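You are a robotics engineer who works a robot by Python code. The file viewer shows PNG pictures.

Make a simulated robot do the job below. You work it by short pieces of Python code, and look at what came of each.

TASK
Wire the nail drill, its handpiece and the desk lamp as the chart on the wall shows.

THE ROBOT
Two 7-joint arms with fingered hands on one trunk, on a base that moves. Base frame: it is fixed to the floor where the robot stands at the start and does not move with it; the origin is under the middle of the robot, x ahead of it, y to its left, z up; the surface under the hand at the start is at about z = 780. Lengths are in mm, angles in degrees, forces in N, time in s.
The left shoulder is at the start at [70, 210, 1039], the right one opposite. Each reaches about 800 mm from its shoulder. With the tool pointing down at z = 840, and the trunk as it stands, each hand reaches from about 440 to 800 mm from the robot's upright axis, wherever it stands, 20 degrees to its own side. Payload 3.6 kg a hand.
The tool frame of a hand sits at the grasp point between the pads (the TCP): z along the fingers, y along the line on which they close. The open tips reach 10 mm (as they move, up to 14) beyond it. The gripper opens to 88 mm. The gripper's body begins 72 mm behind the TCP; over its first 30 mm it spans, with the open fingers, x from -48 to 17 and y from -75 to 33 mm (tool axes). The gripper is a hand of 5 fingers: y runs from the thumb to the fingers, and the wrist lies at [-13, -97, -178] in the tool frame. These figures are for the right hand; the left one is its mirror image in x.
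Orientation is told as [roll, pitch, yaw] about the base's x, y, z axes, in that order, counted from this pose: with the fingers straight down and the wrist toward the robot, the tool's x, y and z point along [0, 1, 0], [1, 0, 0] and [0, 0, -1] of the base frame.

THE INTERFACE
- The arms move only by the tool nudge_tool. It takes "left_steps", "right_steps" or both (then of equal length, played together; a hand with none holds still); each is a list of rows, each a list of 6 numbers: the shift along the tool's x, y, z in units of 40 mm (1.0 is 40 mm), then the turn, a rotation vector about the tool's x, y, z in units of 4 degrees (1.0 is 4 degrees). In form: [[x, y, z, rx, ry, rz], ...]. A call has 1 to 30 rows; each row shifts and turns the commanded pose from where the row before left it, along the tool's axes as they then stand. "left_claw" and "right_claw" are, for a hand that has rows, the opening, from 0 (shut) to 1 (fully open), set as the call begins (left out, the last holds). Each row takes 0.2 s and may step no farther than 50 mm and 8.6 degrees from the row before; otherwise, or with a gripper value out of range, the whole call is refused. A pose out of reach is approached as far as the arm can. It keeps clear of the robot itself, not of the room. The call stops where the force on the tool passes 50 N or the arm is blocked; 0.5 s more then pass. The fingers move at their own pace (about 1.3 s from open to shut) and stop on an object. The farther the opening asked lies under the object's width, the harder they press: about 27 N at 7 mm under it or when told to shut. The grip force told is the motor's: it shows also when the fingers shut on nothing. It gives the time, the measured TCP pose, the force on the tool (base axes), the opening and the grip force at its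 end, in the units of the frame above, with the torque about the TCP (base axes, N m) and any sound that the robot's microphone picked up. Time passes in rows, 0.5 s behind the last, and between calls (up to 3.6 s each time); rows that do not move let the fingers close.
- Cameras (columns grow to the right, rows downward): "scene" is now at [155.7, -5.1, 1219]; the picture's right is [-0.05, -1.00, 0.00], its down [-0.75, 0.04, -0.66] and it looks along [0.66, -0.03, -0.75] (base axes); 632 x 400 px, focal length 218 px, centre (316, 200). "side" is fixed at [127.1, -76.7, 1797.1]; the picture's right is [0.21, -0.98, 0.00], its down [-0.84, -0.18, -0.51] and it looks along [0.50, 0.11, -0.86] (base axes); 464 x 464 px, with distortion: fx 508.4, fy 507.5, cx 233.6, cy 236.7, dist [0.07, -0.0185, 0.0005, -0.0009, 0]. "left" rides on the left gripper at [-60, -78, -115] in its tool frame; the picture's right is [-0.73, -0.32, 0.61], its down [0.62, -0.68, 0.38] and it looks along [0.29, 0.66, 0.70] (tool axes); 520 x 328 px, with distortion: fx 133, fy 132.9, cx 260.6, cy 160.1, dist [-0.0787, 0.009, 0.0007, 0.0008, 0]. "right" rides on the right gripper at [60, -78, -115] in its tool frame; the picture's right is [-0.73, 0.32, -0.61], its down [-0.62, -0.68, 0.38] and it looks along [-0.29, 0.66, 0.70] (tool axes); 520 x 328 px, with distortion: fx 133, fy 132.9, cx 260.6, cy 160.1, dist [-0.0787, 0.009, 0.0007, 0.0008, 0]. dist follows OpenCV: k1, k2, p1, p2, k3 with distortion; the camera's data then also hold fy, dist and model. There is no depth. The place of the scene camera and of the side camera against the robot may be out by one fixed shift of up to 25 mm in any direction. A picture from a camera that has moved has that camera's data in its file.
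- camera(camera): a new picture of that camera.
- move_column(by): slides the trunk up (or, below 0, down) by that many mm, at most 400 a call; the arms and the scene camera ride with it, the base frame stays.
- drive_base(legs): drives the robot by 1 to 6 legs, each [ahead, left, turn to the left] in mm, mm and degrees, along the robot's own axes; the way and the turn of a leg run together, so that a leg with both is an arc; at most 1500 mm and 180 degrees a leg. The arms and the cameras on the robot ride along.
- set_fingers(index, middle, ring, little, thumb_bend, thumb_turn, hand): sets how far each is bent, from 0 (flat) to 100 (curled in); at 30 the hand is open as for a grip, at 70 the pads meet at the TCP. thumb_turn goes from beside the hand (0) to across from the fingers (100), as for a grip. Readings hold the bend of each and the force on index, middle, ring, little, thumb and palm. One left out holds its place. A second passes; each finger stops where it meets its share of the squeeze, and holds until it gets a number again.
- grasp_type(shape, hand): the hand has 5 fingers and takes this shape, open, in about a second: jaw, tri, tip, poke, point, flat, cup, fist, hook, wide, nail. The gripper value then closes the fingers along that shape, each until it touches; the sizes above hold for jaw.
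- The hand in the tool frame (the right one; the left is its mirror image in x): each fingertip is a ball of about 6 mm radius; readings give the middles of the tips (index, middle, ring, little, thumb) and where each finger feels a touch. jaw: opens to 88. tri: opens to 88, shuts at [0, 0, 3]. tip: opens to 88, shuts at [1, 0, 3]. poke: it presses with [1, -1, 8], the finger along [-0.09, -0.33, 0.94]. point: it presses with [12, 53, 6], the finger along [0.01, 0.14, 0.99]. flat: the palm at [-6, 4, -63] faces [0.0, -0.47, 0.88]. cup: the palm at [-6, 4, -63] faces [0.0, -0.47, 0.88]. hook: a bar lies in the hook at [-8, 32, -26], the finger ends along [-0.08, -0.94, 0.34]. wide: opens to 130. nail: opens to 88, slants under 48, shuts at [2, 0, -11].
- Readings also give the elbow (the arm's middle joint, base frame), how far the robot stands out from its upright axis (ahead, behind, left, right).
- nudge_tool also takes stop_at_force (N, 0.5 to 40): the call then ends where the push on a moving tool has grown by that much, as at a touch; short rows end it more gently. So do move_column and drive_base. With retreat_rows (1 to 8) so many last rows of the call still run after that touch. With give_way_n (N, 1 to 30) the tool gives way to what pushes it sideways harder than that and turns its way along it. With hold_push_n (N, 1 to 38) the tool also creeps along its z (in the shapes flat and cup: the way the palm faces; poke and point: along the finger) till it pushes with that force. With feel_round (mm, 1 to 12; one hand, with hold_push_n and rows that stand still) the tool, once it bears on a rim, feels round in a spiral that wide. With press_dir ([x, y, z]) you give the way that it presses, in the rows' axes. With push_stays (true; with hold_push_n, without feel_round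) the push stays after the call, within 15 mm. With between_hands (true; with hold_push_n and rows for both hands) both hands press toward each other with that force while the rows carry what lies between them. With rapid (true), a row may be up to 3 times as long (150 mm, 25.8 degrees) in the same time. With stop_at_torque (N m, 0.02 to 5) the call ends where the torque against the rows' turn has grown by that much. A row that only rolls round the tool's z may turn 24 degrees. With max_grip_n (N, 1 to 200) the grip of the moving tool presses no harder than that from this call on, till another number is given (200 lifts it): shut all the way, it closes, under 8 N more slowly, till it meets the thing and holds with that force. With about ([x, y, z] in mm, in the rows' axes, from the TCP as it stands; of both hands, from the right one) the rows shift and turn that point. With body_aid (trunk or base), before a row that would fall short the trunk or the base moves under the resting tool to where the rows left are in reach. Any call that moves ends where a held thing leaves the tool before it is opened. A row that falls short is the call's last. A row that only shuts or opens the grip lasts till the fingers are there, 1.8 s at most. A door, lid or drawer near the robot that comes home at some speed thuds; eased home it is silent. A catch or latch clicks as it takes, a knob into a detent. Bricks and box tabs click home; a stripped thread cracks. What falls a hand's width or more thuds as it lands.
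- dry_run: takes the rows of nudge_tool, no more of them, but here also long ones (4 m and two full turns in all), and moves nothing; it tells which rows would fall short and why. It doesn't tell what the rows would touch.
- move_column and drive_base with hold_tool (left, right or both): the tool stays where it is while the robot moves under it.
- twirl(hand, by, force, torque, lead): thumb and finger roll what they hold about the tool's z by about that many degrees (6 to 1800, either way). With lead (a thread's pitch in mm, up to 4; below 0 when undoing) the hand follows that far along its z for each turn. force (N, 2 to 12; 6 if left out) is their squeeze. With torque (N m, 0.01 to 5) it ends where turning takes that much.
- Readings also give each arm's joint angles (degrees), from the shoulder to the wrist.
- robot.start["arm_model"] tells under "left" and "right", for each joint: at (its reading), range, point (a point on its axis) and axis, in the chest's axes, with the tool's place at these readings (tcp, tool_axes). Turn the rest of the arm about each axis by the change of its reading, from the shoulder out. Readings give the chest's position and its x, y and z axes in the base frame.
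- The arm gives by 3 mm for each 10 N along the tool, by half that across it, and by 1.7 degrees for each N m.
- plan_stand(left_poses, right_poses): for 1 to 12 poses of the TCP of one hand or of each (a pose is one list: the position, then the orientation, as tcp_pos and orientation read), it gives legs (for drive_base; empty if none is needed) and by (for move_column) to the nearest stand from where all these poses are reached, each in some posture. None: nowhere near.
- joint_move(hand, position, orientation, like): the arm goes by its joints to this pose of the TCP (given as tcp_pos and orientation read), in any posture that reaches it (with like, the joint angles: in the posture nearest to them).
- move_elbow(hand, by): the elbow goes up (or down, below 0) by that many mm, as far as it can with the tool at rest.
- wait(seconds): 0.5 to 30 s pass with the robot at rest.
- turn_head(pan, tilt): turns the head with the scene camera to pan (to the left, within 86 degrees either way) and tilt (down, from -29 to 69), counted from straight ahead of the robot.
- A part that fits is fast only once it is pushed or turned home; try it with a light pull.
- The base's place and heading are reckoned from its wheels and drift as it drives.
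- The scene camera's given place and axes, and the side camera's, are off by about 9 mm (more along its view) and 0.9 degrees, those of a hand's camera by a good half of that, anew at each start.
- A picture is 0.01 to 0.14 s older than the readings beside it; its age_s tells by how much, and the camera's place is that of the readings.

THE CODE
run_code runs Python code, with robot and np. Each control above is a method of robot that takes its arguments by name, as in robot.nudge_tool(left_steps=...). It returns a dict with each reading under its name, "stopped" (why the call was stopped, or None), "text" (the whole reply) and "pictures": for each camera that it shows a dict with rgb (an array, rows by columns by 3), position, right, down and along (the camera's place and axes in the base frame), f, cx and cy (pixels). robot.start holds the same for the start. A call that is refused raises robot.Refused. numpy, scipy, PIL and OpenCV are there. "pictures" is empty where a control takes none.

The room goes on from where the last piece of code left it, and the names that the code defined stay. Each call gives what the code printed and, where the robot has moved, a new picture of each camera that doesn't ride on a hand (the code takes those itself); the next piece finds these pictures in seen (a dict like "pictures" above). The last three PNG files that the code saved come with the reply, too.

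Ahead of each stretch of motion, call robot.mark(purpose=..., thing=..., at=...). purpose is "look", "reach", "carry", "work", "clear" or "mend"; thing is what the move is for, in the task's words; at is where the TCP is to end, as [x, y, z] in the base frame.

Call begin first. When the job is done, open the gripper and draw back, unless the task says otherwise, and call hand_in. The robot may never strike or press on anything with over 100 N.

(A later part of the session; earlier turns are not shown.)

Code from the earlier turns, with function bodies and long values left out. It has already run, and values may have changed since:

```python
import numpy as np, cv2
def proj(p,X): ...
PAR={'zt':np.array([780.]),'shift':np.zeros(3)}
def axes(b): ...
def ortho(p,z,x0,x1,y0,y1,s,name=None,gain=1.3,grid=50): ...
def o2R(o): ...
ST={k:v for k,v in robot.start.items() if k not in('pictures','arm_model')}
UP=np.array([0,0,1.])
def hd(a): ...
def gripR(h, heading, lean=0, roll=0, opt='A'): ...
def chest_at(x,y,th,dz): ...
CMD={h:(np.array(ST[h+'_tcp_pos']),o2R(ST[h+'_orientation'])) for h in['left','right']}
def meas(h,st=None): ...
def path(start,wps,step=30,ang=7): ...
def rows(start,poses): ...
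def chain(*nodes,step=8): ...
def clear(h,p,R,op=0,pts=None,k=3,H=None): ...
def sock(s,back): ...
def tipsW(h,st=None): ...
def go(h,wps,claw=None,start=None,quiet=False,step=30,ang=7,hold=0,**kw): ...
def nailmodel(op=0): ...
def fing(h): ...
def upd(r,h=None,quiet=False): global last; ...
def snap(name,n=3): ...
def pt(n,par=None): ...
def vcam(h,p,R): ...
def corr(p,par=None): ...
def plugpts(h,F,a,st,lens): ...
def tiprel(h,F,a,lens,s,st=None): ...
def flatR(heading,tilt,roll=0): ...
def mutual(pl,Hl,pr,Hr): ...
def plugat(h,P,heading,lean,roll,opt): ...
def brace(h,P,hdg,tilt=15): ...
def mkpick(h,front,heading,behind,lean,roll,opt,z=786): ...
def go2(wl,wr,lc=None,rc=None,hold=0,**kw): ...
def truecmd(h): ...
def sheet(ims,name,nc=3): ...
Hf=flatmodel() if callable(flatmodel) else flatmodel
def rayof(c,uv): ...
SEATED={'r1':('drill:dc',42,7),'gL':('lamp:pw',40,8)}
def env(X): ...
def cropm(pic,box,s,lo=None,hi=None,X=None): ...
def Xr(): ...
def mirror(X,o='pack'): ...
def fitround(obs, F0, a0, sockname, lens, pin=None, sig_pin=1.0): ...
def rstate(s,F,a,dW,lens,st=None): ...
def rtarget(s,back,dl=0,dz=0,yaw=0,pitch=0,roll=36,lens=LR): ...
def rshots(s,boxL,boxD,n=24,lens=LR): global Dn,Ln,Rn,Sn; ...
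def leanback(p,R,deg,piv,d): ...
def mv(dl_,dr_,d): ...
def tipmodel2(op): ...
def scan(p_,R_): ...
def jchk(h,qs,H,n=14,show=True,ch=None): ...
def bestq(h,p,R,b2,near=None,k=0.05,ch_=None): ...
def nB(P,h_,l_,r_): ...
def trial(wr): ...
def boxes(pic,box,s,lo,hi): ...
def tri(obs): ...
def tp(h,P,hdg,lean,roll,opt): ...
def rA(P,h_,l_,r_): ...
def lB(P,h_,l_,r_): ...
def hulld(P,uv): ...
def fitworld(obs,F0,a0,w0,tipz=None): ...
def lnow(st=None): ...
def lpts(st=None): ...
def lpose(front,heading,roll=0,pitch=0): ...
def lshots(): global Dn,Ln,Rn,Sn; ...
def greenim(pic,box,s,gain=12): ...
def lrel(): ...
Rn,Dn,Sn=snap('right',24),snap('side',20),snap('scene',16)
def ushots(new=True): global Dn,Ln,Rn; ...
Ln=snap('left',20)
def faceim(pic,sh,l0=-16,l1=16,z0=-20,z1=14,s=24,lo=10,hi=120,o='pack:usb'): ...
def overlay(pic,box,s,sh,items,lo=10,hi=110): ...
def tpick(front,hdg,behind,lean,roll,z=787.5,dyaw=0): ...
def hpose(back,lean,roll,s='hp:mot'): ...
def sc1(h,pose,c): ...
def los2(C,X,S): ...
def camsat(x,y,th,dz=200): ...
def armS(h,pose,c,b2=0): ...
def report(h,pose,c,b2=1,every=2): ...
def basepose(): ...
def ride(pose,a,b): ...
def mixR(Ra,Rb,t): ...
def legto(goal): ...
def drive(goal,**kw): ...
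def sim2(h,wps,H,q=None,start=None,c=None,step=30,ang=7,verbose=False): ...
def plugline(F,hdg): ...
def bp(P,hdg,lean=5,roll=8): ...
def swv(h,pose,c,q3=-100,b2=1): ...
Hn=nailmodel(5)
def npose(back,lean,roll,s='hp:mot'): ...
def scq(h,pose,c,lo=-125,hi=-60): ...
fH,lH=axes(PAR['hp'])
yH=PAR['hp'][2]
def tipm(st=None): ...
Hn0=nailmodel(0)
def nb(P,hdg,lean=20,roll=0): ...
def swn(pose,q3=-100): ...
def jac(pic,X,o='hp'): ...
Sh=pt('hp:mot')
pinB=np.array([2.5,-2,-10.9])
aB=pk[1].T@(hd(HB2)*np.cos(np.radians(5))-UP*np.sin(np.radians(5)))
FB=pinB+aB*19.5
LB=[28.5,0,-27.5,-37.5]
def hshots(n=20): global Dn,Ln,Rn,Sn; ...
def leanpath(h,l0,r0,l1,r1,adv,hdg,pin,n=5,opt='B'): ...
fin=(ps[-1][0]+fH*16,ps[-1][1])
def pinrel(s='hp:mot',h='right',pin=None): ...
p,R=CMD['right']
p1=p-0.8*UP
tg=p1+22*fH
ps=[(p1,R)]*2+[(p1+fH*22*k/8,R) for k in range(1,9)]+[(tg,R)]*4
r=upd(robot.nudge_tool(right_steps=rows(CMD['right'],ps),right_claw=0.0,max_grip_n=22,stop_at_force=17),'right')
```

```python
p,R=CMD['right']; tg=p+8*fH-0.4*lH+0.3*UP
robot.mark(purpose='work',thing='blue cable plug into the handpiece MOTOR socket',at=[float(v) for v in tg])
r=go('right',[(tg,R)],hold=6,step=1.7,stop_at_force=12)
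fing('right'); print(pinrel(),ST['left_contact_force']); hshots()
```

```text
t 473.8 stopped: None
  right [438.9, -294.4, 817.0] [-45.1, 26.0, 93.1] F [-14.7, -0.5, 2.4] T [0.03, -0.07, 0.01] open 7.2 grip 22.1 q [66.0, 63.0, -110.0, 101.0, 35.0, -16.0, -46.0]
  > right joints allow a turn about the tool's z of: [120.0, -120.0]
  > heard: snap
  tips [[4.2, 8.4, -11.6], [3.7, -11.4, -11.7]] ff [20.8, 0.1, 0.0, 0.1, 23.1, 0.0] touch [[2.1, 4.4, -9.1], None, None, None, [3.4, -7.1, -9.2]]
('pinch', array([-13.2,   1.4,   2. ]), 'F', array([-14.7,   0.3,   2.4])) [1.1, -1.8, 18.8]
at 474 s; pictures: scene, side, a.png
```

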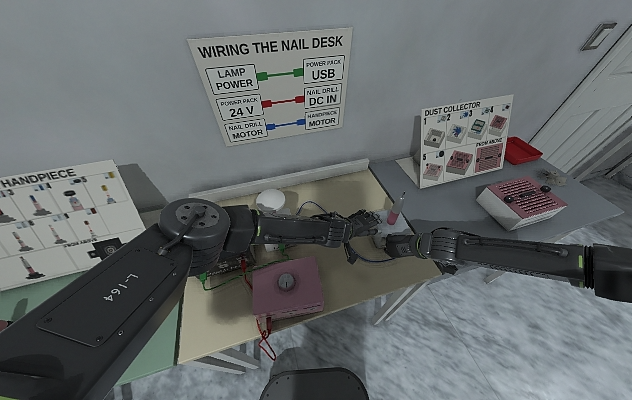

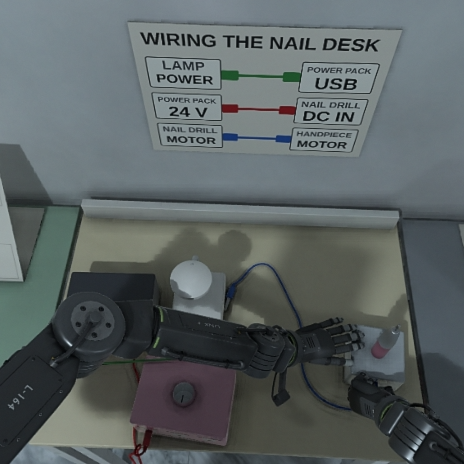

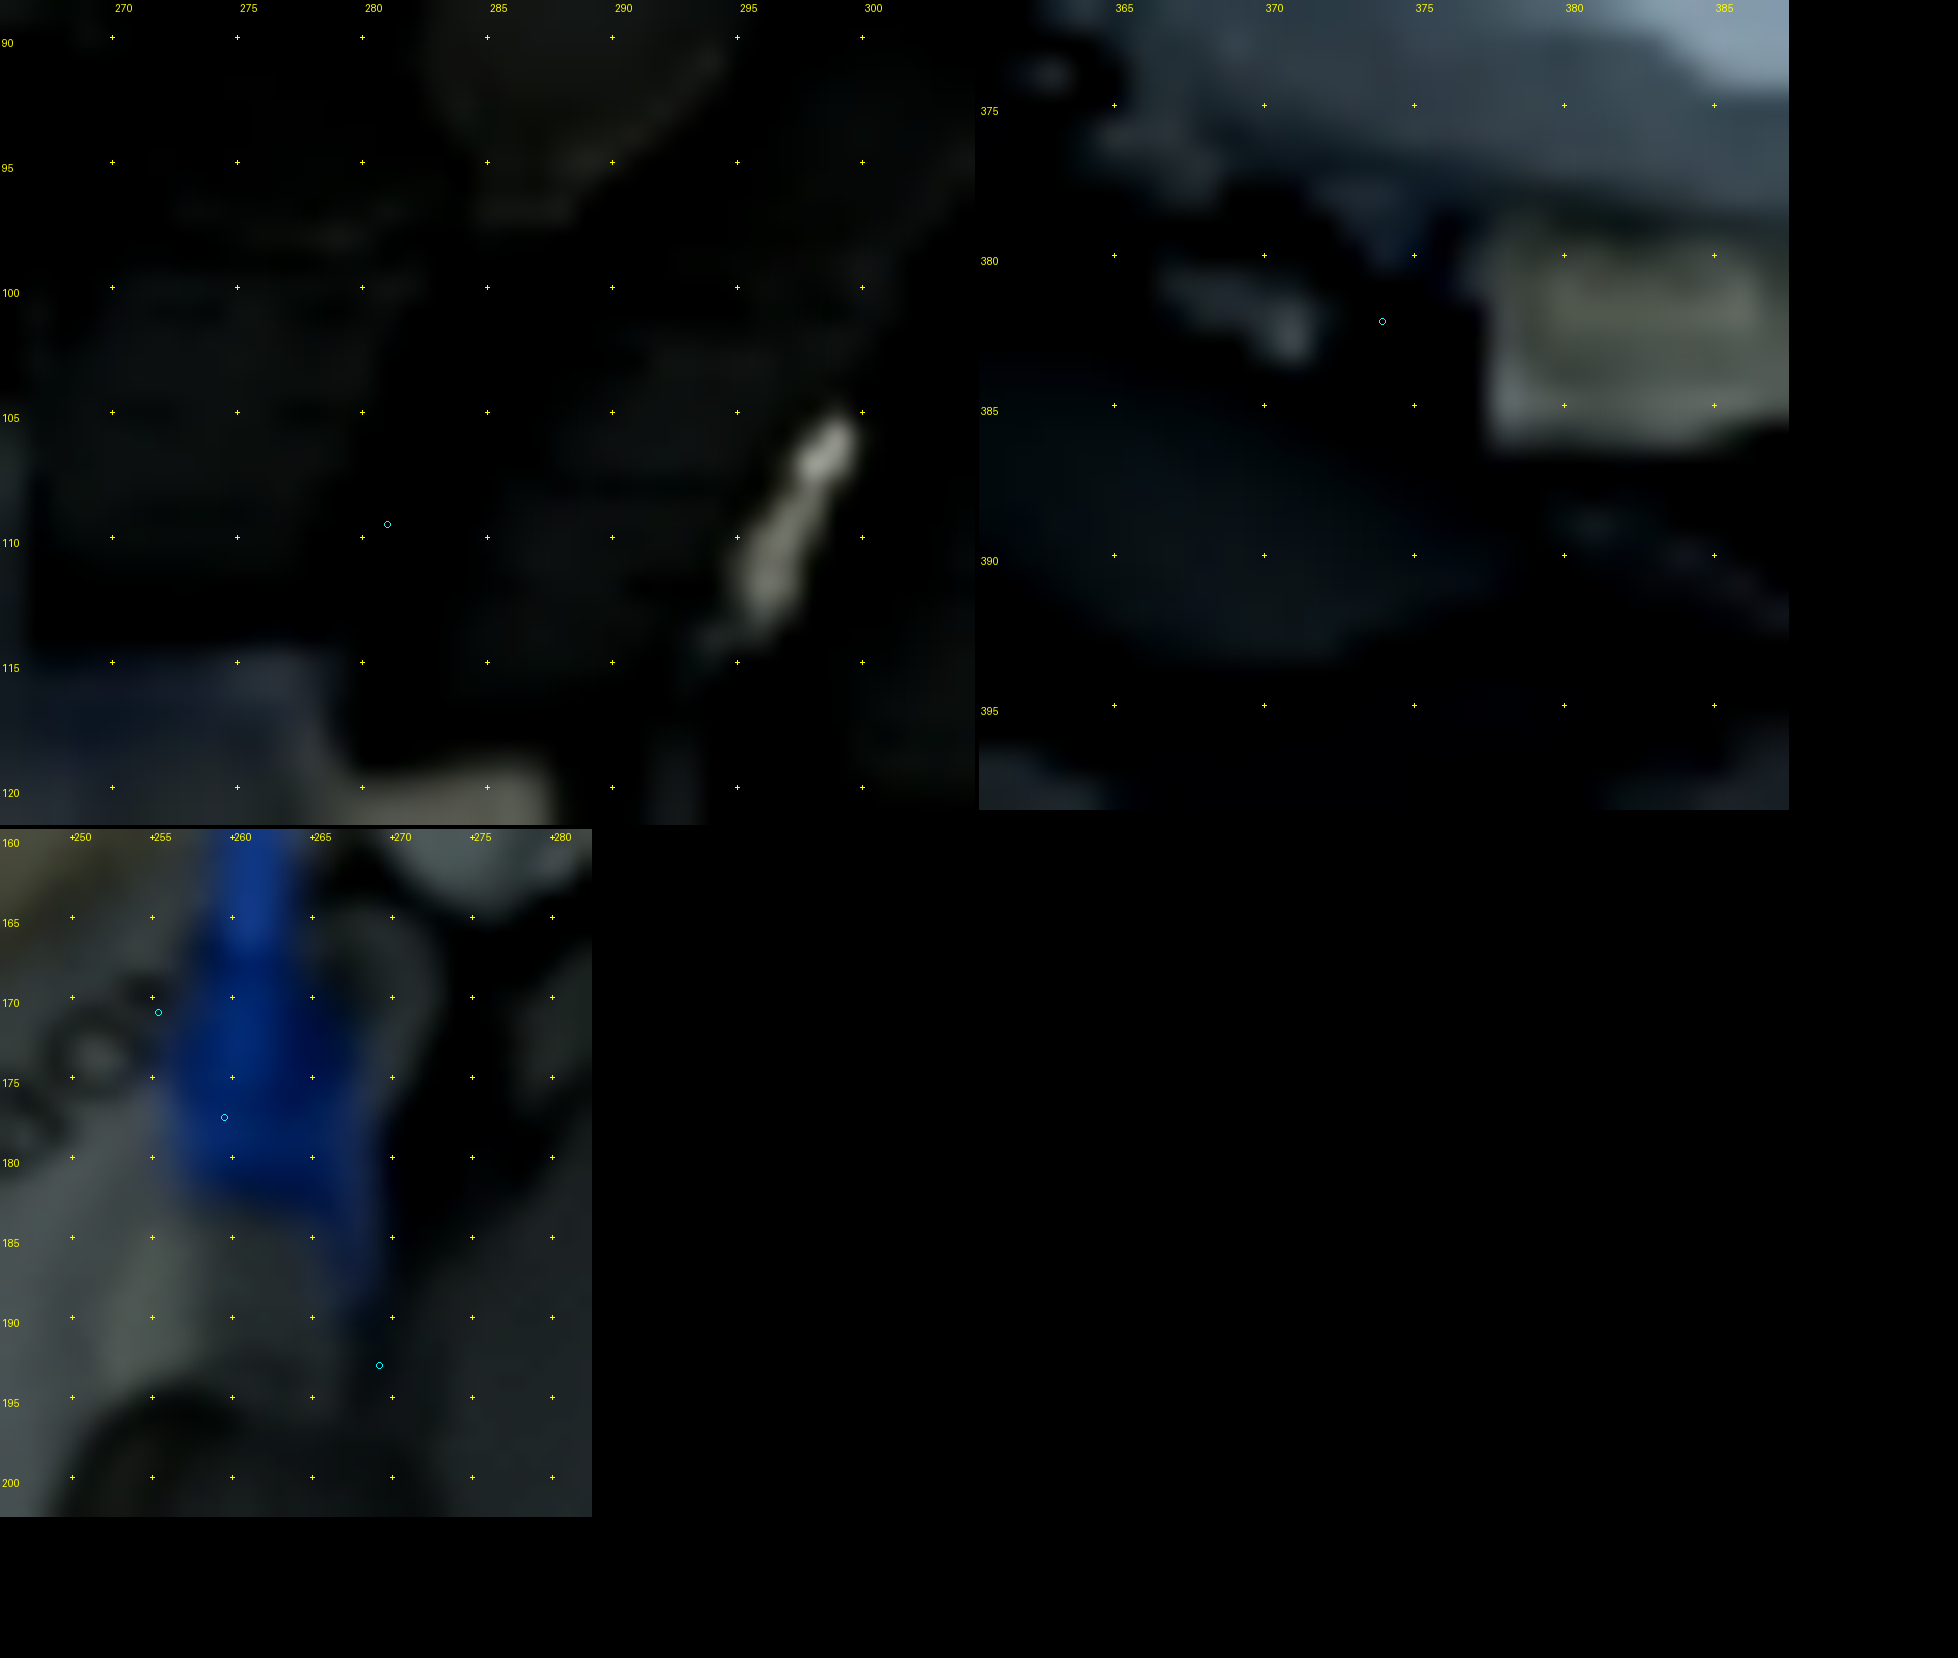

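```python
p,R=CMD['right']; tg=p-12.5*fH
robot.mark(purpose='work',thing='light pull on the blue plug in the handpiece socket',at=[float(v) for v in tg])
r=go('right',[(tg,R)],hold=3,step=3.2,stop_at_force=23)
fing('right'); print(pinrel(),ST['left_contact_force']); hshots()
ortho(corr(Dn),785,300,780,-380,220,2.0,'b.png',gain=1.6)
```

```text
t 475.6 stopped: None
  right [433.6, -294.6, 815.6] [-45.2, 26.0, 93.0] F [4.0, -3.7, 0.6] T [0.02, -0.02, -0.09] open 4.3 grip 22.3 q [64.0, 64.0, -109.0, 103.0, 33.0, -17.0, -45.0]
  > right joints allow a turn about the tool's z of: [120.0, -120.0]
  tips [[3.3, 7.8, -9.8], [0.6, -12.4, -12.2]] ff [18.0, 0.0, 0.1, 0.0, 21.5, 0.0] touch [[1.8, 4.8, -9.4], None, None, None, [-2.2, -7.7, -8.1]]
('pinch', array([-16.6,   1.2,   1.8]), 'F', array([ 3.8, -3.9,  0.6])) [-1.3, 0.7, 20.6]
at 476 s; pictures: scene, side, a.png, b.png
```

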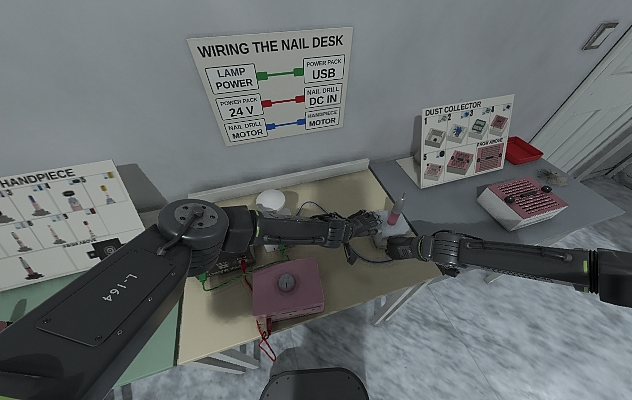

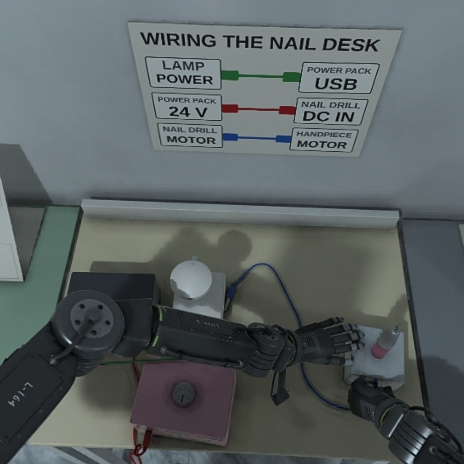

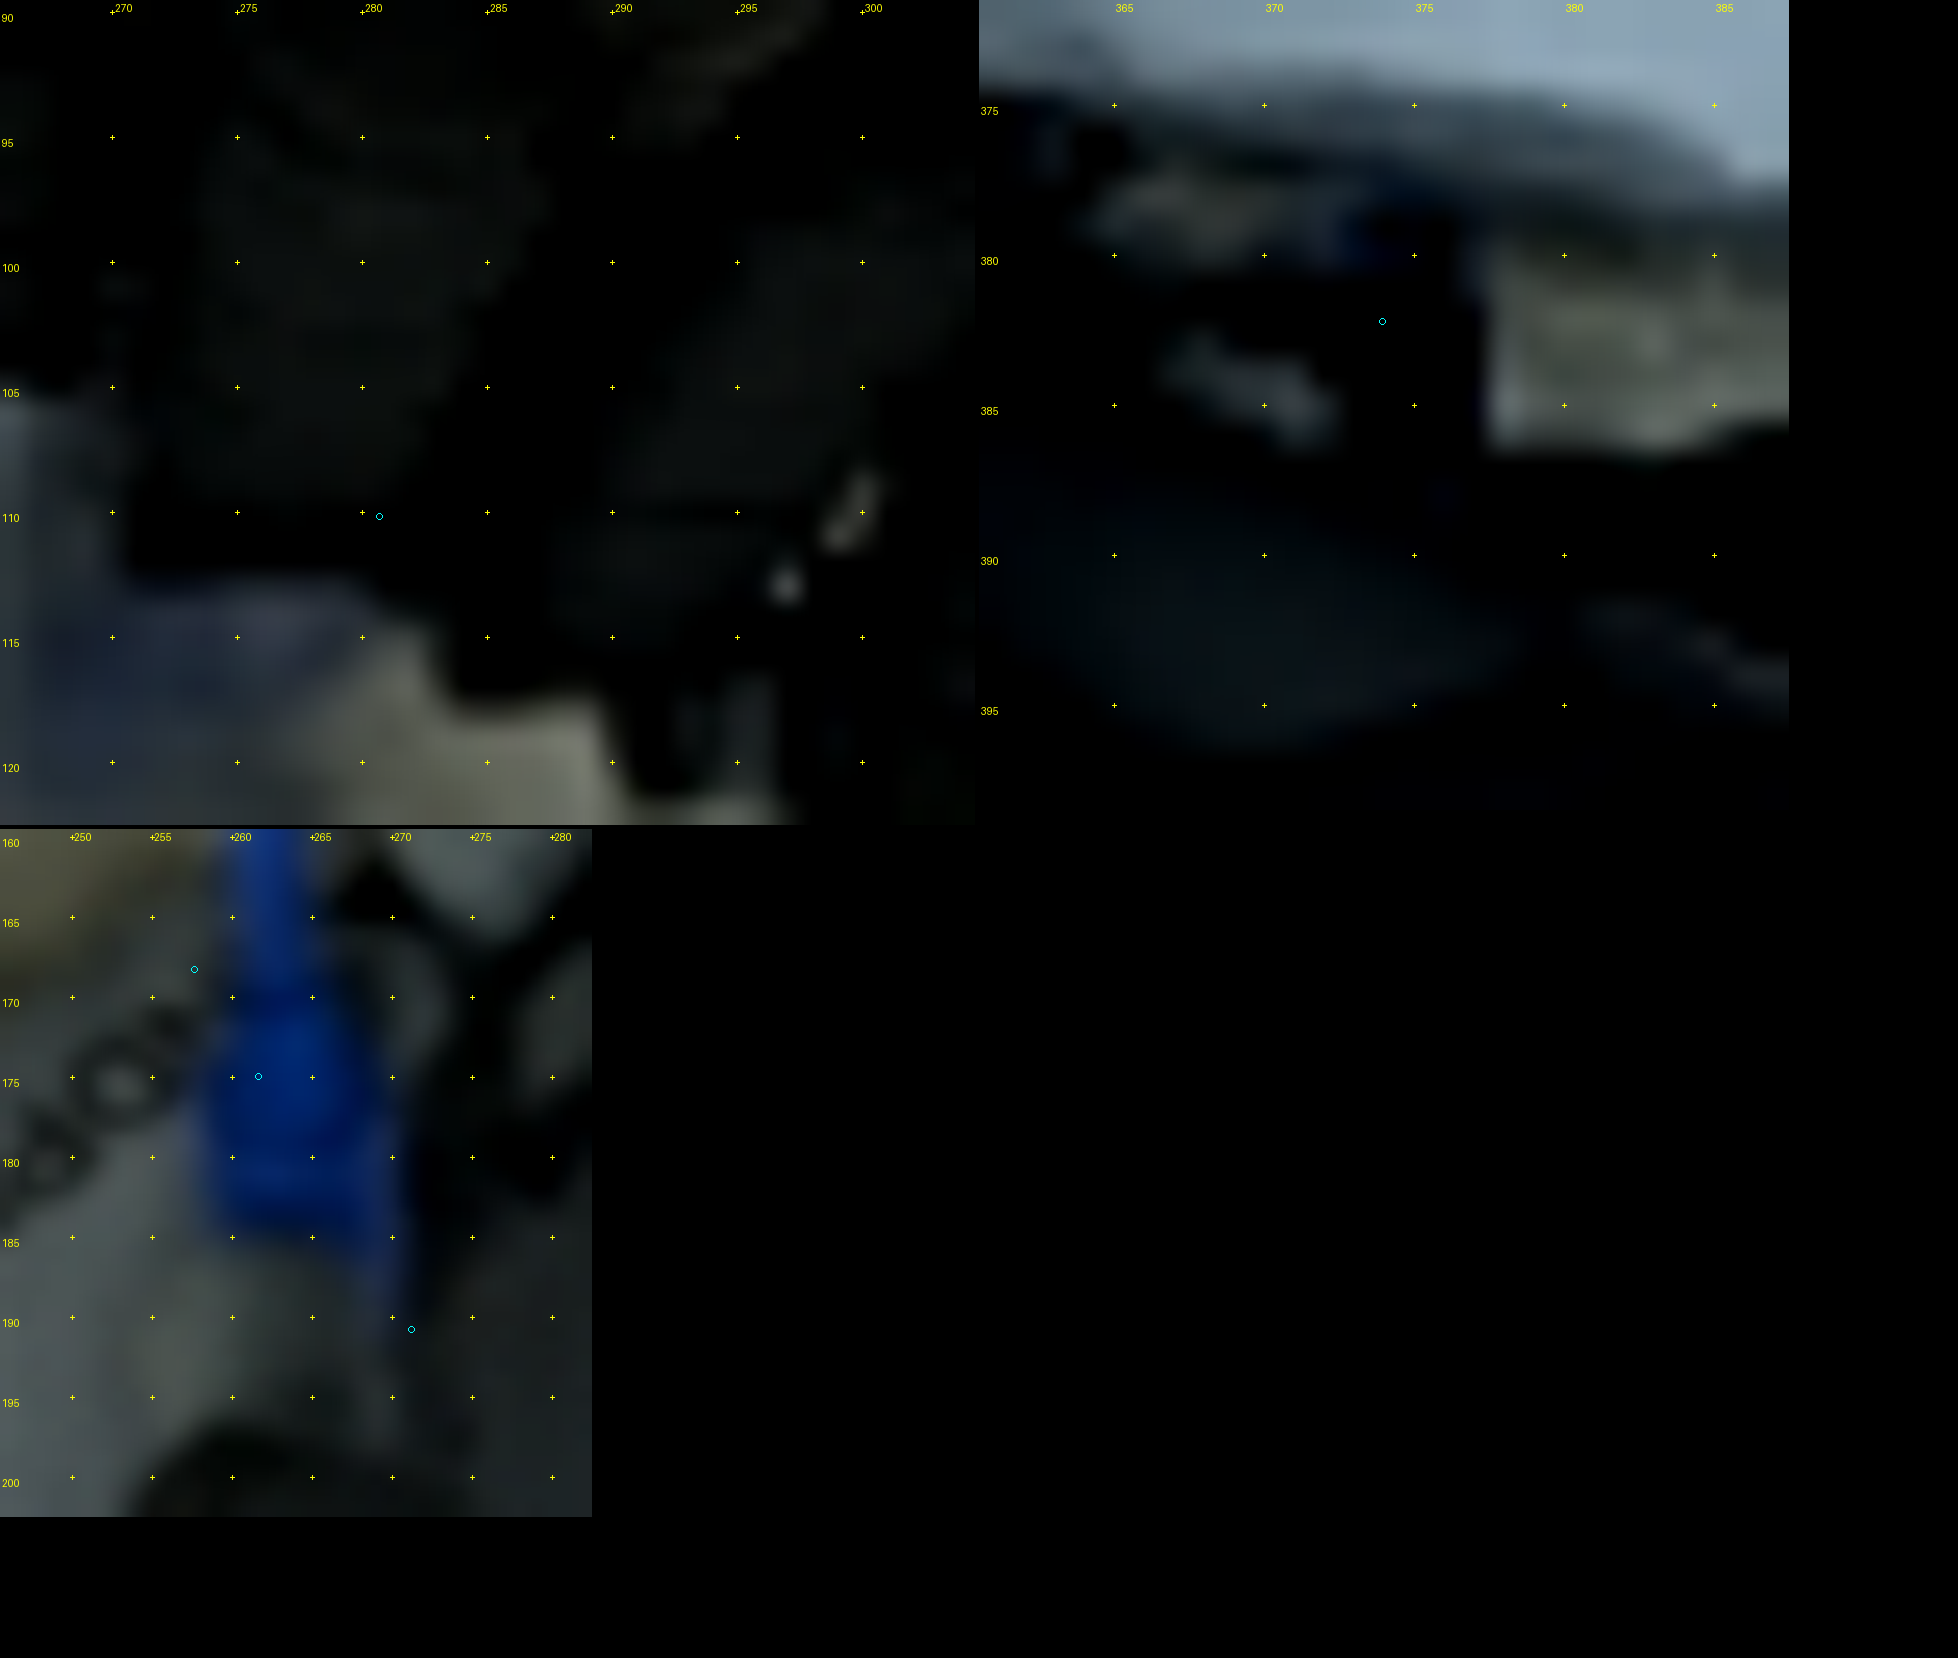

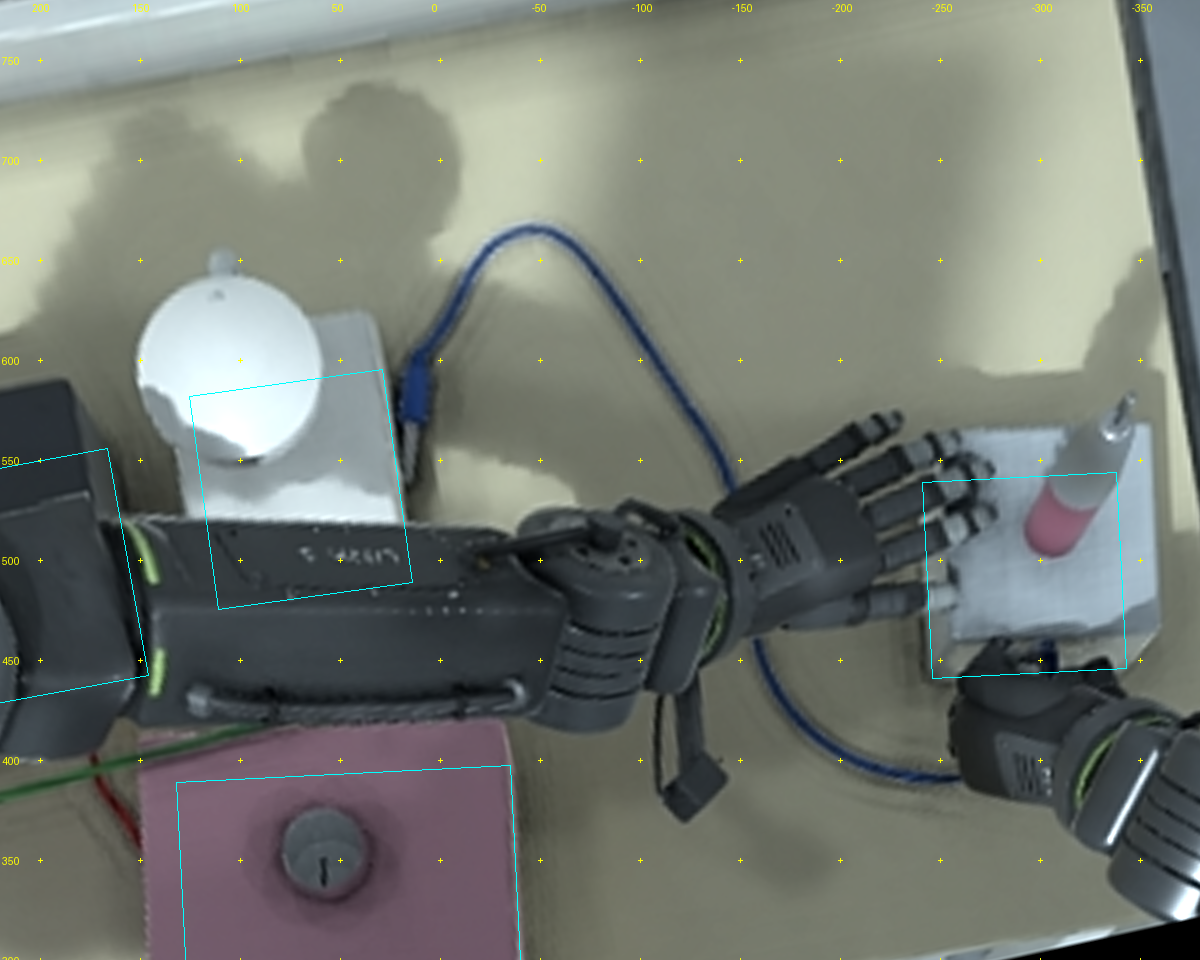

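```python
SEATED['b2']=('hp:mot',38,7)
fD,lD=axes(PAR['drill']); yD=PAR['drill'][2]; oD=np.r_[PAR['drill'][:2],780.2]; Sd=pt('drill:mot'); print(Sd.round(1),oD.round(1),yD)
def dpose(back,lean,roll): return plugat('left',sock('drill:mot',back),yD,lean,roll,'B')
def scL(h,pose,c): return scq(h,pose,c,-128,-55)
pbD={hh:brace('right',oD+fD*60-lD*56+UP*(86.9+6),hh,20) for hh in (50,65)}
for hh,v in pbD.items():
    cr=vcam('right',*v)['position']-Sd; print(hh,clear('right',*v,H=Hf),np.round([cr@fD,cr@lD,cr[2]]),mutual(dpose(16,45,20),Hn0,v,Hf))
pkL=mkpick('left',[560,-90],75,19,25,0,'B',z=786.5); print(clear('left',*pkL,H=Hn))
res=[]
for x in (-260,-220,-180,-140,-100):
  for y in (-260,-200,-140,-80):
    for th in (-12,0,12):
        c=chest_at(x,y,th,198); i_=[scL('left',dpose(65,28,15),c),scL('left',dpose(17,45,22),c)]
        if min(i_)<8: continue
        b_=[scL('right',v,c) for v in pbD.values()]
        res.append((min(max(b_),*i_),x,y,th,i_,b_,scL('left',pkL,c)))
res.sort(reverse=True)
for v in res[:16]: print(v)
print([v for v in res if v[-1]>0])
```

```text
[277.3 -13.  820.7] [276.7  42.3 780.2] 2.862512068851424
50 [(0, 'drill', 'middle'), (27, 'knob', 'index'), (112, 'r1', 'index')] [-112.  -86.  122.] (0, 'palm', 'thumb')
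65 [(0, 'drill', 'middle'), (31, 'knob', 'middle'), (116, 'r1', 'index')] [ -84. -128.  122.] (11, 'palm', 'thumb')
[(43, 'hp', 'cam'), (82, 'piece', 'cam'), (90, 'drill', 'wrist')]
(46, -260, -200, 12, [46, 49], [44, 49], -99)
(43, -260, -140, 12, [43, 45], [47, 55], -99)
(41, -220, -140, 12, [41, 41], [42, 49], -99)
(41, -220, -200, 12, [41, 45], [40, 50], -99)
(41, -220, -260, 12, [43, 47], [37, 41], -99)
(40, -260, -80, 12, [41, 40], [46, 55], -99)
(40, -260, -140, 0, [40, 43], [41, 40], -99)
(38, -260, -80, 0, [40, 38], [50, 49], -99)
(38, -260, -260, 12, [48, 53], [36, 38], -99)
(37, -220, -80, 12, [38, 37], [37, 45], -99)
(35, -180, -260, 12, [35, 38], [34, 43], -99)
(33, -180, -80, 12, [35, 33], [30, 37], -99)
(33, -180, -140, 12, [33, 38], [35, 40], -99)
(33, -180, -200, 12, [33, 37], [35, 47], -99)
(33, -220, -80, 0, [35, 33], [47, 53], -99)
(33, -260, -80, -12, [33, 35], [33, 30], -99)
[(21, -140, -260, 0, [21, 24], [26, 30], 11), (15, -100, -260, 0, [15, 19], [25, 31], 37), (15, -140, -260, -12, [16, 19], [13, 15], 39), (13, -100, -140, 0, [13, 18], [29, 35], 14), (13, -100, -200, 0, [13, 17], [28, 41], 29), (13, -140, -200, -12, [13, 17], [24, 26], 36), (12, -140, -140, -12, [12, 17], [34, 36], 31), (11, -180, -260, -12, [22, 25], [10, 11], 23), (10, -100, -80, -12, [10, 15], [33, 40], 27), (8, -100, -140, -12, [8, 12], [34, 39], 28), (8, -100, -200, -12, [8, 12], [26, 29], 30)]
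at 476 s; pictures: none, as the robot has not moved
```

```python
PTIP=np.array([12,53,6.])
Hp=nailmodel(0); Hp['index']=chain((10,22,-62,9),(11,46,-30,7),(12,53,6,6)); Hp['thumb']=chain((3,-22,-80,13),(0,-33,-47,10),(0,-20,-22,9),(0,0,-18,7))
def ppose(P,yaw,pitch=0,roll=0):
    R=o2R([roll,-pitch,yaw]); return np.array(P,float)-R@PTIP,R
print(o2R([0,-10,0]).round(2))
pl0=(truecmd('left'),CMD['left'][1]); print(pl0[0].round(1),meas('left')[0])
p,R=CMD['right']; p1=p+3*fH; p2=p1-R[:,2]*42
mid=ppose([440,-190,875],50)
wr_=[(p1,R,1.1,5),(p2,R,15,5),(np.array([372,-262,880.]),mixR(R,mid[1],0.5)),mid]
wl_=[(pl0[0]+[-8,12,45],pl0[1],15,5),(np.array([385,-40,920.]),flatR(-66,18,4)),(np.array([335,150,935.]),flatR(-70,18,4))]
q=sim2('right',wr_,Hn,step=25); sim2('left',wl_,Hf,start=pl0)
Pl=path(pl0,wl_); Pr=path(CMD['right'],wr_); n=max(len(Pl),len(Pr)); print(len(Pl),len(Pr),[mutual(Pl[min(k,len(Pl)-1)],Hf,Pr[min(k,len(Pr)-1)],Hn)[0] for k in range(n)])
s0=ppose([641,13,787],22); s1=ppose([548,-137,787],8)
sim2('right',[ppose([560,-80,840],30),(s0[0]+[0,0,22],s0[1]),s0,s1],Hp,q=q,start=mid,verbose=True)
```

```text
[[ 0.    0.98  0.17]
 [ 1.    0.    0.  ]
 [ 0.    0.17 -0.98]]
[ 467.1 -183.6  807.2] [ 471.2 -186.2  818.5]
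n 18 min clear ((2, 'b2', 'thumb'), [435, -295, 815]) min margin (24, [70, 73, -104, 120, 56, -30, -28]) end [71, 65, -100, 105, 85, -30, -18]
n 17 min clear ((-4, 'hp', 'middle'), [465, -181, 818]) min margin (4, [106, 70, -143, 134, 48, -13, 15]) end [106, 70, -143, 134, 48, -13, 15]
17 18 [22, 24, 26, 32, 42, 55, 68, 76, 91, 106, 127, 149, 171, 195, 220, 247, 276, 278]
((39, 'piece', 'palm'), [433, -218, 875], 40, [71, 60, -101, 104, 77, -29, -6])
((46, 'piece', 'palm'), [450, -198, 869], 43, [70, 55, -100, 101, 70, -30, 5])
((52, 'piece', 'flange'), [468, -178, 864], 46, [69, 51, -99, 98, 63, -31, 14])
((59, 'piece', 'wrist'), [485, -157, 858], 48, [68, 46, -97, 95, 58, -33, 22])
((65, 'piece', 'wrist'), [503, -137, 852], 46, [67, 41, -96, 91, 54, -35, 28])
((76, 'piece', 'forearm'), [520, -117, 846], 44, [66, 36, -95, 86, 50, -37, 33])
((80, 'lamp', 'index'), [535, -97, 840], 43, [65, 31, -94, 81, 49, -38, 35])
((64, 'lamp', 'index'), [551, -77, 834], 43, [65, 25, -93, 75, 49, -38, 36])
((48, 'lamp', 'index'), [566, -58, 827], 43, [64, 20, -93, 68, 49, -38, 36])
((38, 'lamp', 'index'), [581, -38, 821], 37, [64, 14, -93, 60, 50, -37, 36])
((32, 'lamp', 'index'), [596, -18, 815], 30, [64, 7, -93, 51, 52, -36, 34])
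((26, 'lamp', 'index'), [596, -18, 793], 28, [62, 5, -93, 44, 53, -33, 31])
((42, 'lamp', 'index'), [580, -41, 793], 35, [62, 12, -94, 56, 46, -35, 41])
((61, 'lamp', 'index'), [563, -64, 793], 41, [61, 18, -94, 65, 40, -38, 49])
((55, 'drill', 'cam'), [547, -87, 793], 41, [60, 23, -93, 72, 35, -40, 54])
((52, 'drill', 'cam'), [530, -110, 793], 39, [58, 28, -93, 78, 32, -42, 58])
((57, 'drill', 'cam'), [514, -133, 793], 37, [57, 33, -92, 84, 29, -44, 62])
((43, 'hp', 'little'), [497, -156, 793], 36, [56, 38, -91, 88, 26, -45, 65])
at 476 s; pictures: scene, side
```

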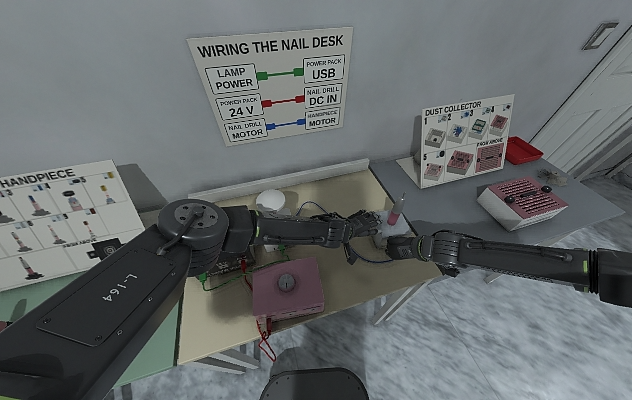

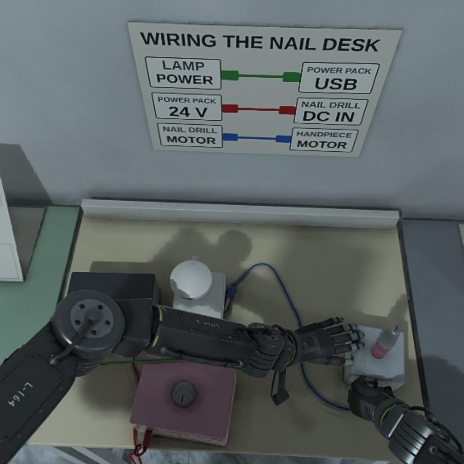

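```python
CMD['left']=pl0
wl_=[(pl0[0]+[0,0,36],pl0[1],12,5),(pl0[0]+[-20,35,75],pl0[1]),(np.array([378,-30,920.]),flatR(-66,18,4)),(np.array([362,105,930.]),flatR(-70,18,4))]
sim2('left',wl_,Hf)
robot.mark(purpose='clear',thing='blue cable plug in the handpiece MOTOR socket',at=[float(v) for v in mid[0]])
r=go2(wl_,wr_,rc=0.28)
if r is not None:
    upd(robot.grasp_type(shape='point',hand='right'),'right')
    print(ST['right_fingertips'])
    R102,D102,S102=snap('right',6),snap('side',8),snap('scene',8)
    ortho(corr(D102),785,330,720,-380,140,2.6,'a.png',gain=1.6,grid=20)
    u=proj(corr(D102),[Sh])[0].astype(int); v=proj(corr(S102),[Sh])[0].astype(int)
    sheet([cropm(D102,(u[0]-30,u[1]-25,u[0]+30,u[1]+30),14,10,190,[Sh]),cropm(S102,(v[0]-22,v[1]-20,v[0]+22,v[1]+22),18,10,190,[Sh])],'b.png',2)
```

```text
n 15 min clear ((-3, 'hp', 'middle'), [467, -184, 819]) min margin (8, [102, 56, -139, 129, 25, -14, 47]) end [102, 56, -139, 129, 25, -14, 47]
t 481.1 stopped: None
  left [361.3, 103.6, 927.8] [4.0, -10.4, -71.9] F [-0.1, -0.4, -0.8] T [-0.02, -0.01, -0.03] open 80.5 grip 0.2 q [97.0, 59.0, -133.0, 130.0, 29.0, -16.0, 40.0]
  right [414.5, -239.0, 880.8] [0.0, 0.3, 50.1] F [-0.5, -0.9, -0.5] T [0.02, 0.0, -0.01] open 25.7 grip 0.1 q [69.0, 65.0, -98.0, 106.0, 84.0, -31.0, -17.0]
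  > left joints allow a turn about the tool's z of: [10.0, -60.0]
  > right joints allow a turn about the tool's z of: [0.0, -160.0]
t 482.7 stopped: None
  right [414.5, -239.0, 880.8] [0.0, 0.3, 50.1] F [0.3, 0.1, 0.5] T [0.03, 0.01, -0.01] open 0.2 grip 0.2 q [69.0, 65.0, -98.0, 106.0, 84.0, -31.0, -17.0]
[[13.3, 58.1, -2.1], [-7.8, -6.3, -46.1], [-19.9, -8.1, -48.1], [-33.0, -8.3, -52.0], [14.2, 33.6, -20.5]]
at 483 s; pictures: scene, side, a.png, b.png
```

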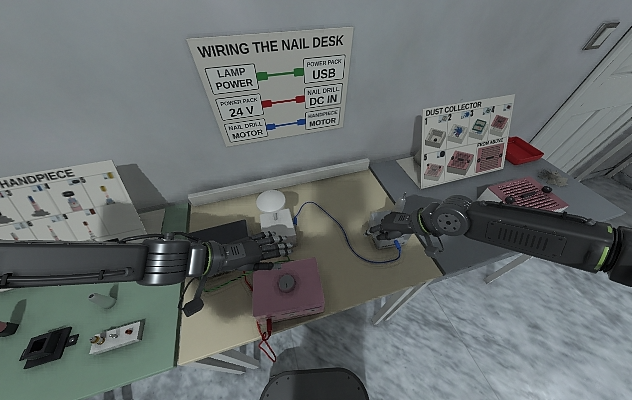

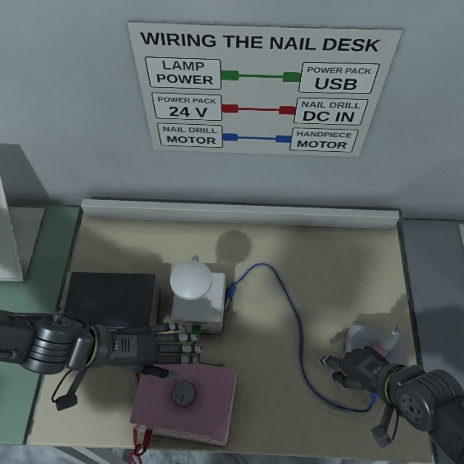

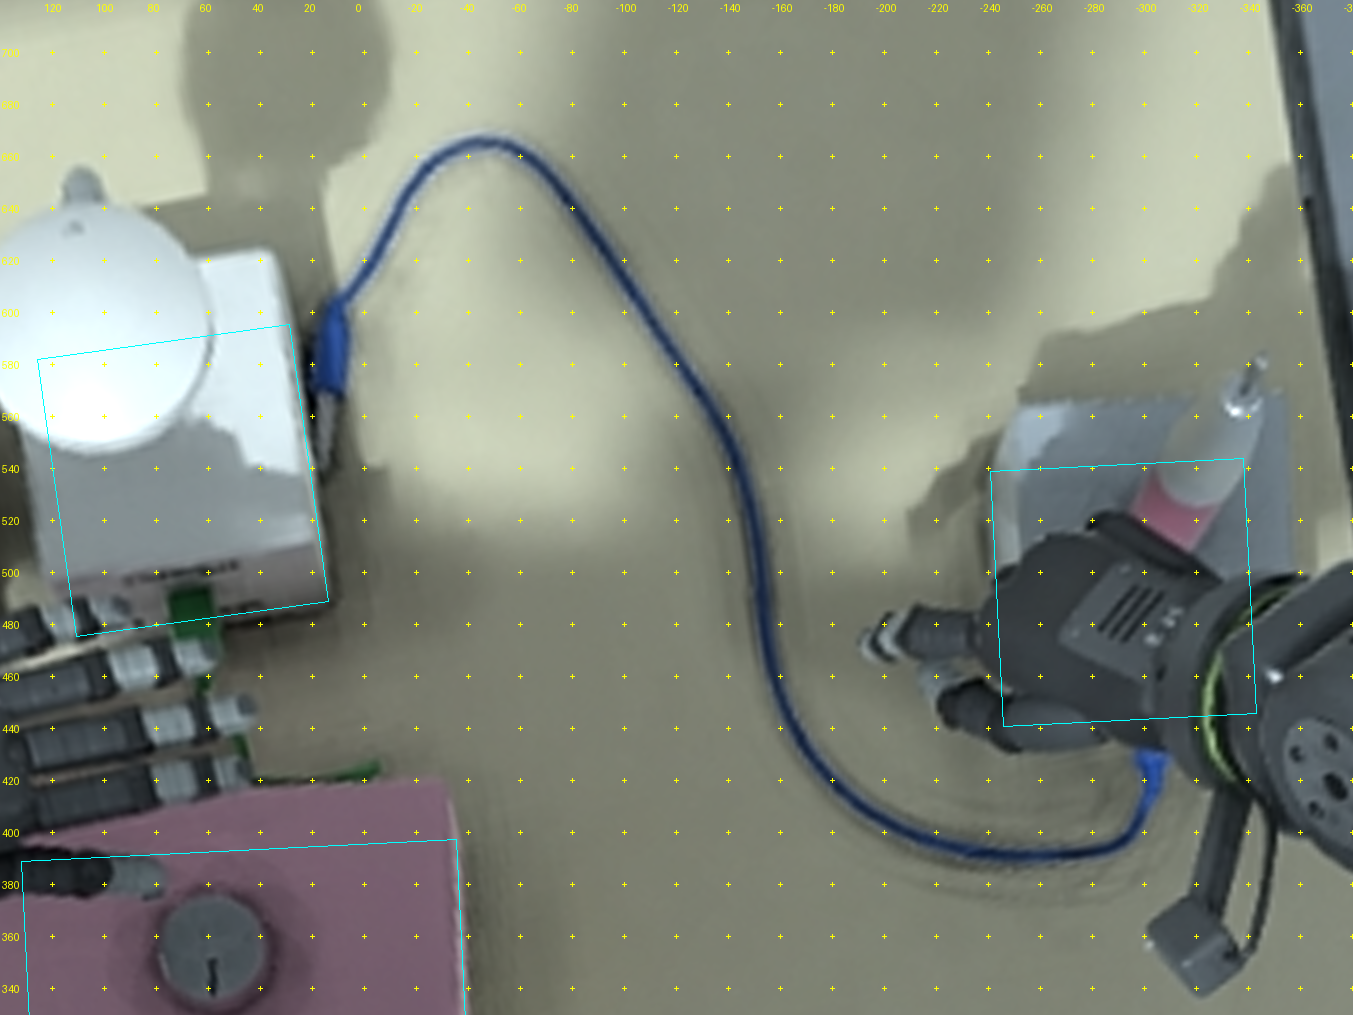

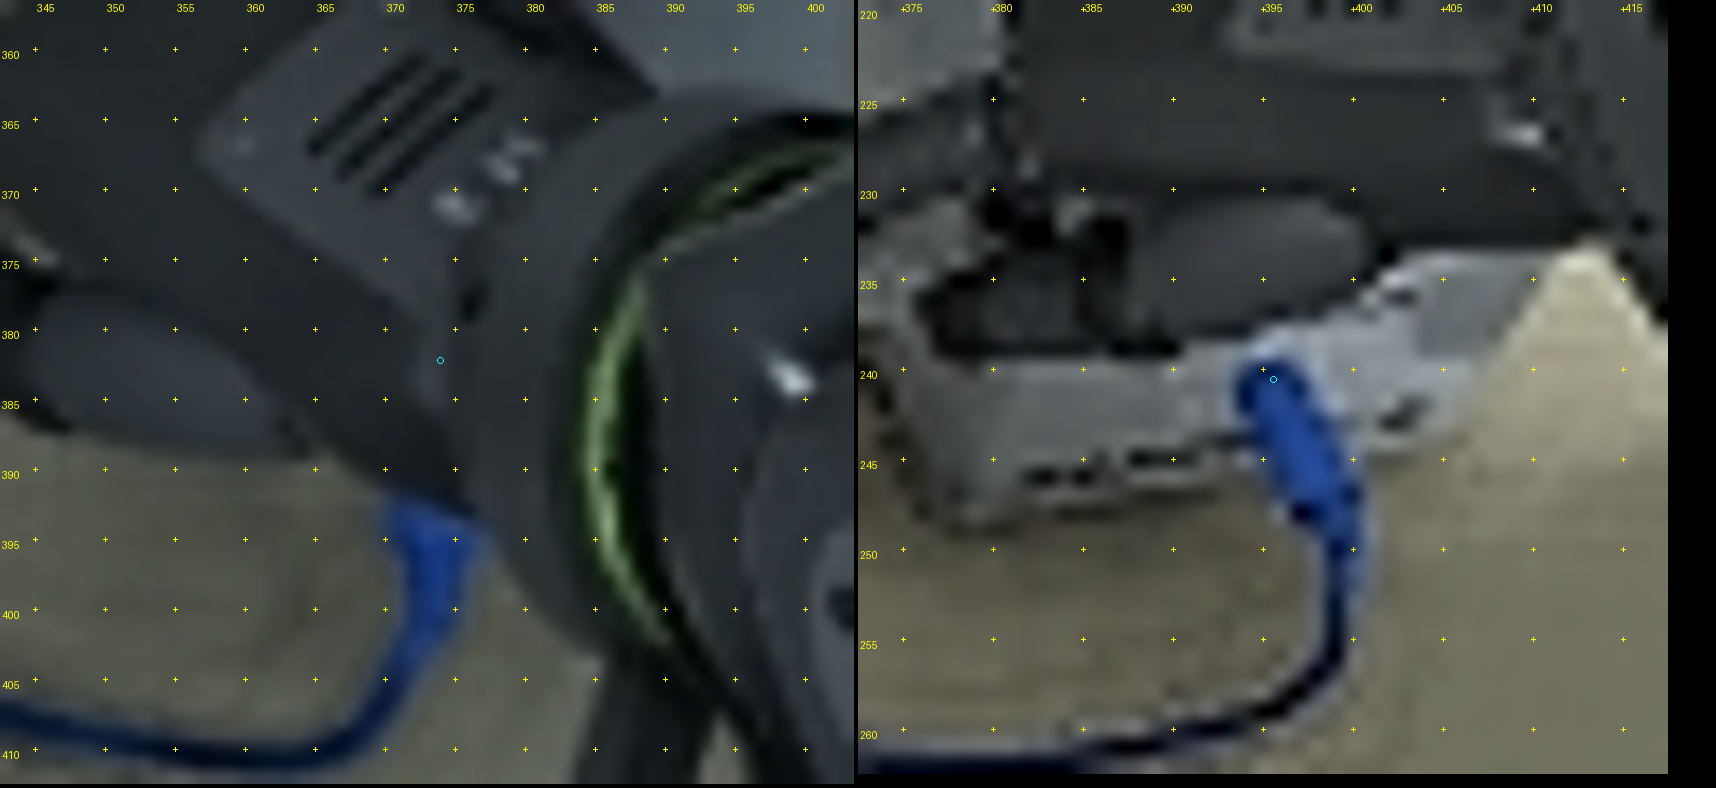

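```python
PTIP=np.array(ST['right_fingertips'][0]); Hp['index']=chain((10,22,-62,9),(12,48,-32,7),tuple(PTIP)+(6,)); Hp['thumb']=chain((3,-22,-80,13),(8,-5,-50,10),(12,18,-30,9),(14.2,33.6,-20.5,7))
s0=ppose([635,10,786.2],22,-6); up_=lambda s,d:(s[0]+[0,0,d],s[1])
w=[ppose([555,-85,845],32,-3),up_(s0,24)]
sim2('right',w+[s0],Hp); print(mutual(meas('left'),Hf,s0,Hp))
robot.mark(purpose='reach',thing='blue cable beside the lamp',at=[float(v) for v in s0[0]])
r=go('right',w+[up_(s0,9)+(8,5)],hold=0)
r=go('right',[up_(s0,-5)],step=2.5,stop_at_force=2)
print(tipsW('right')[[0,4]].round(1),ST['right_finger forces'],ST['right_fingertips'][0])
R103,D103=snap('right',6),snap('side',6)
a=ortho(corr(R103),783,520,700,-120,60,5,None,gain=1.6,grid=20); b=ortho(corr(D103),783,520,700,-120,60,5,None,gain=1.6,grid=20); sheet([a,b],'a.png',2)
```

```text
n 12 min clear ((24, 'lamp', 'thumb'), [586, -24, 790]) min margin (27, [62, 4, -93, 43, 60, -38, 24]) end [62, 4, -93, 43, 60, -38, 24]
(73, 'ring', 'cam')
t 486.5 stopped: None
  right [584.2, -22.7, 799.5] [-0.1, 6.2, 22.0] F [0.0, 0.1, 0.5] T [0.0, -0.02, 0.01] open 0.2 grip 0.0 q [63.0, 6.0, -92.0, 48.0, 57.0, -40.0, 28.0]
  > right joints allow a turn about the tool's z of: [50.0, -10.0]
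t 488.2 stopped: stopped in row 6 (right hand): the force on the tool changed by as much as was asked; the commanded pose now lies on the row's line, as far along as the tool got
  right [583.6, -22.7, 791.1] [-0.1, 6.2, 22.1] F [-0.2, 0.7, 0.4] T [0.03, -0.04, 0.01] open 0.2 grip 0.0 q [62.0, 5.0, -92.0, 46.0, 57.0, -39.0, 27.0]
  > right joints allow a turn about the tool's z of: [50.0, -10.0]
  > stopped in row 6 (right hand): the force on the tool changed by as much as was asked; the commanded pose now lies on the row's line, as far along as the tool got
[[628.    8.9 785.3]
 [603.9   2.4 810.7]] [0.8, 0.1, 0.1, 0.0, 0.1, 0.0] [12.6, 53.3, 0.0]
at 488 s; pictures: scene, side, a.png
```

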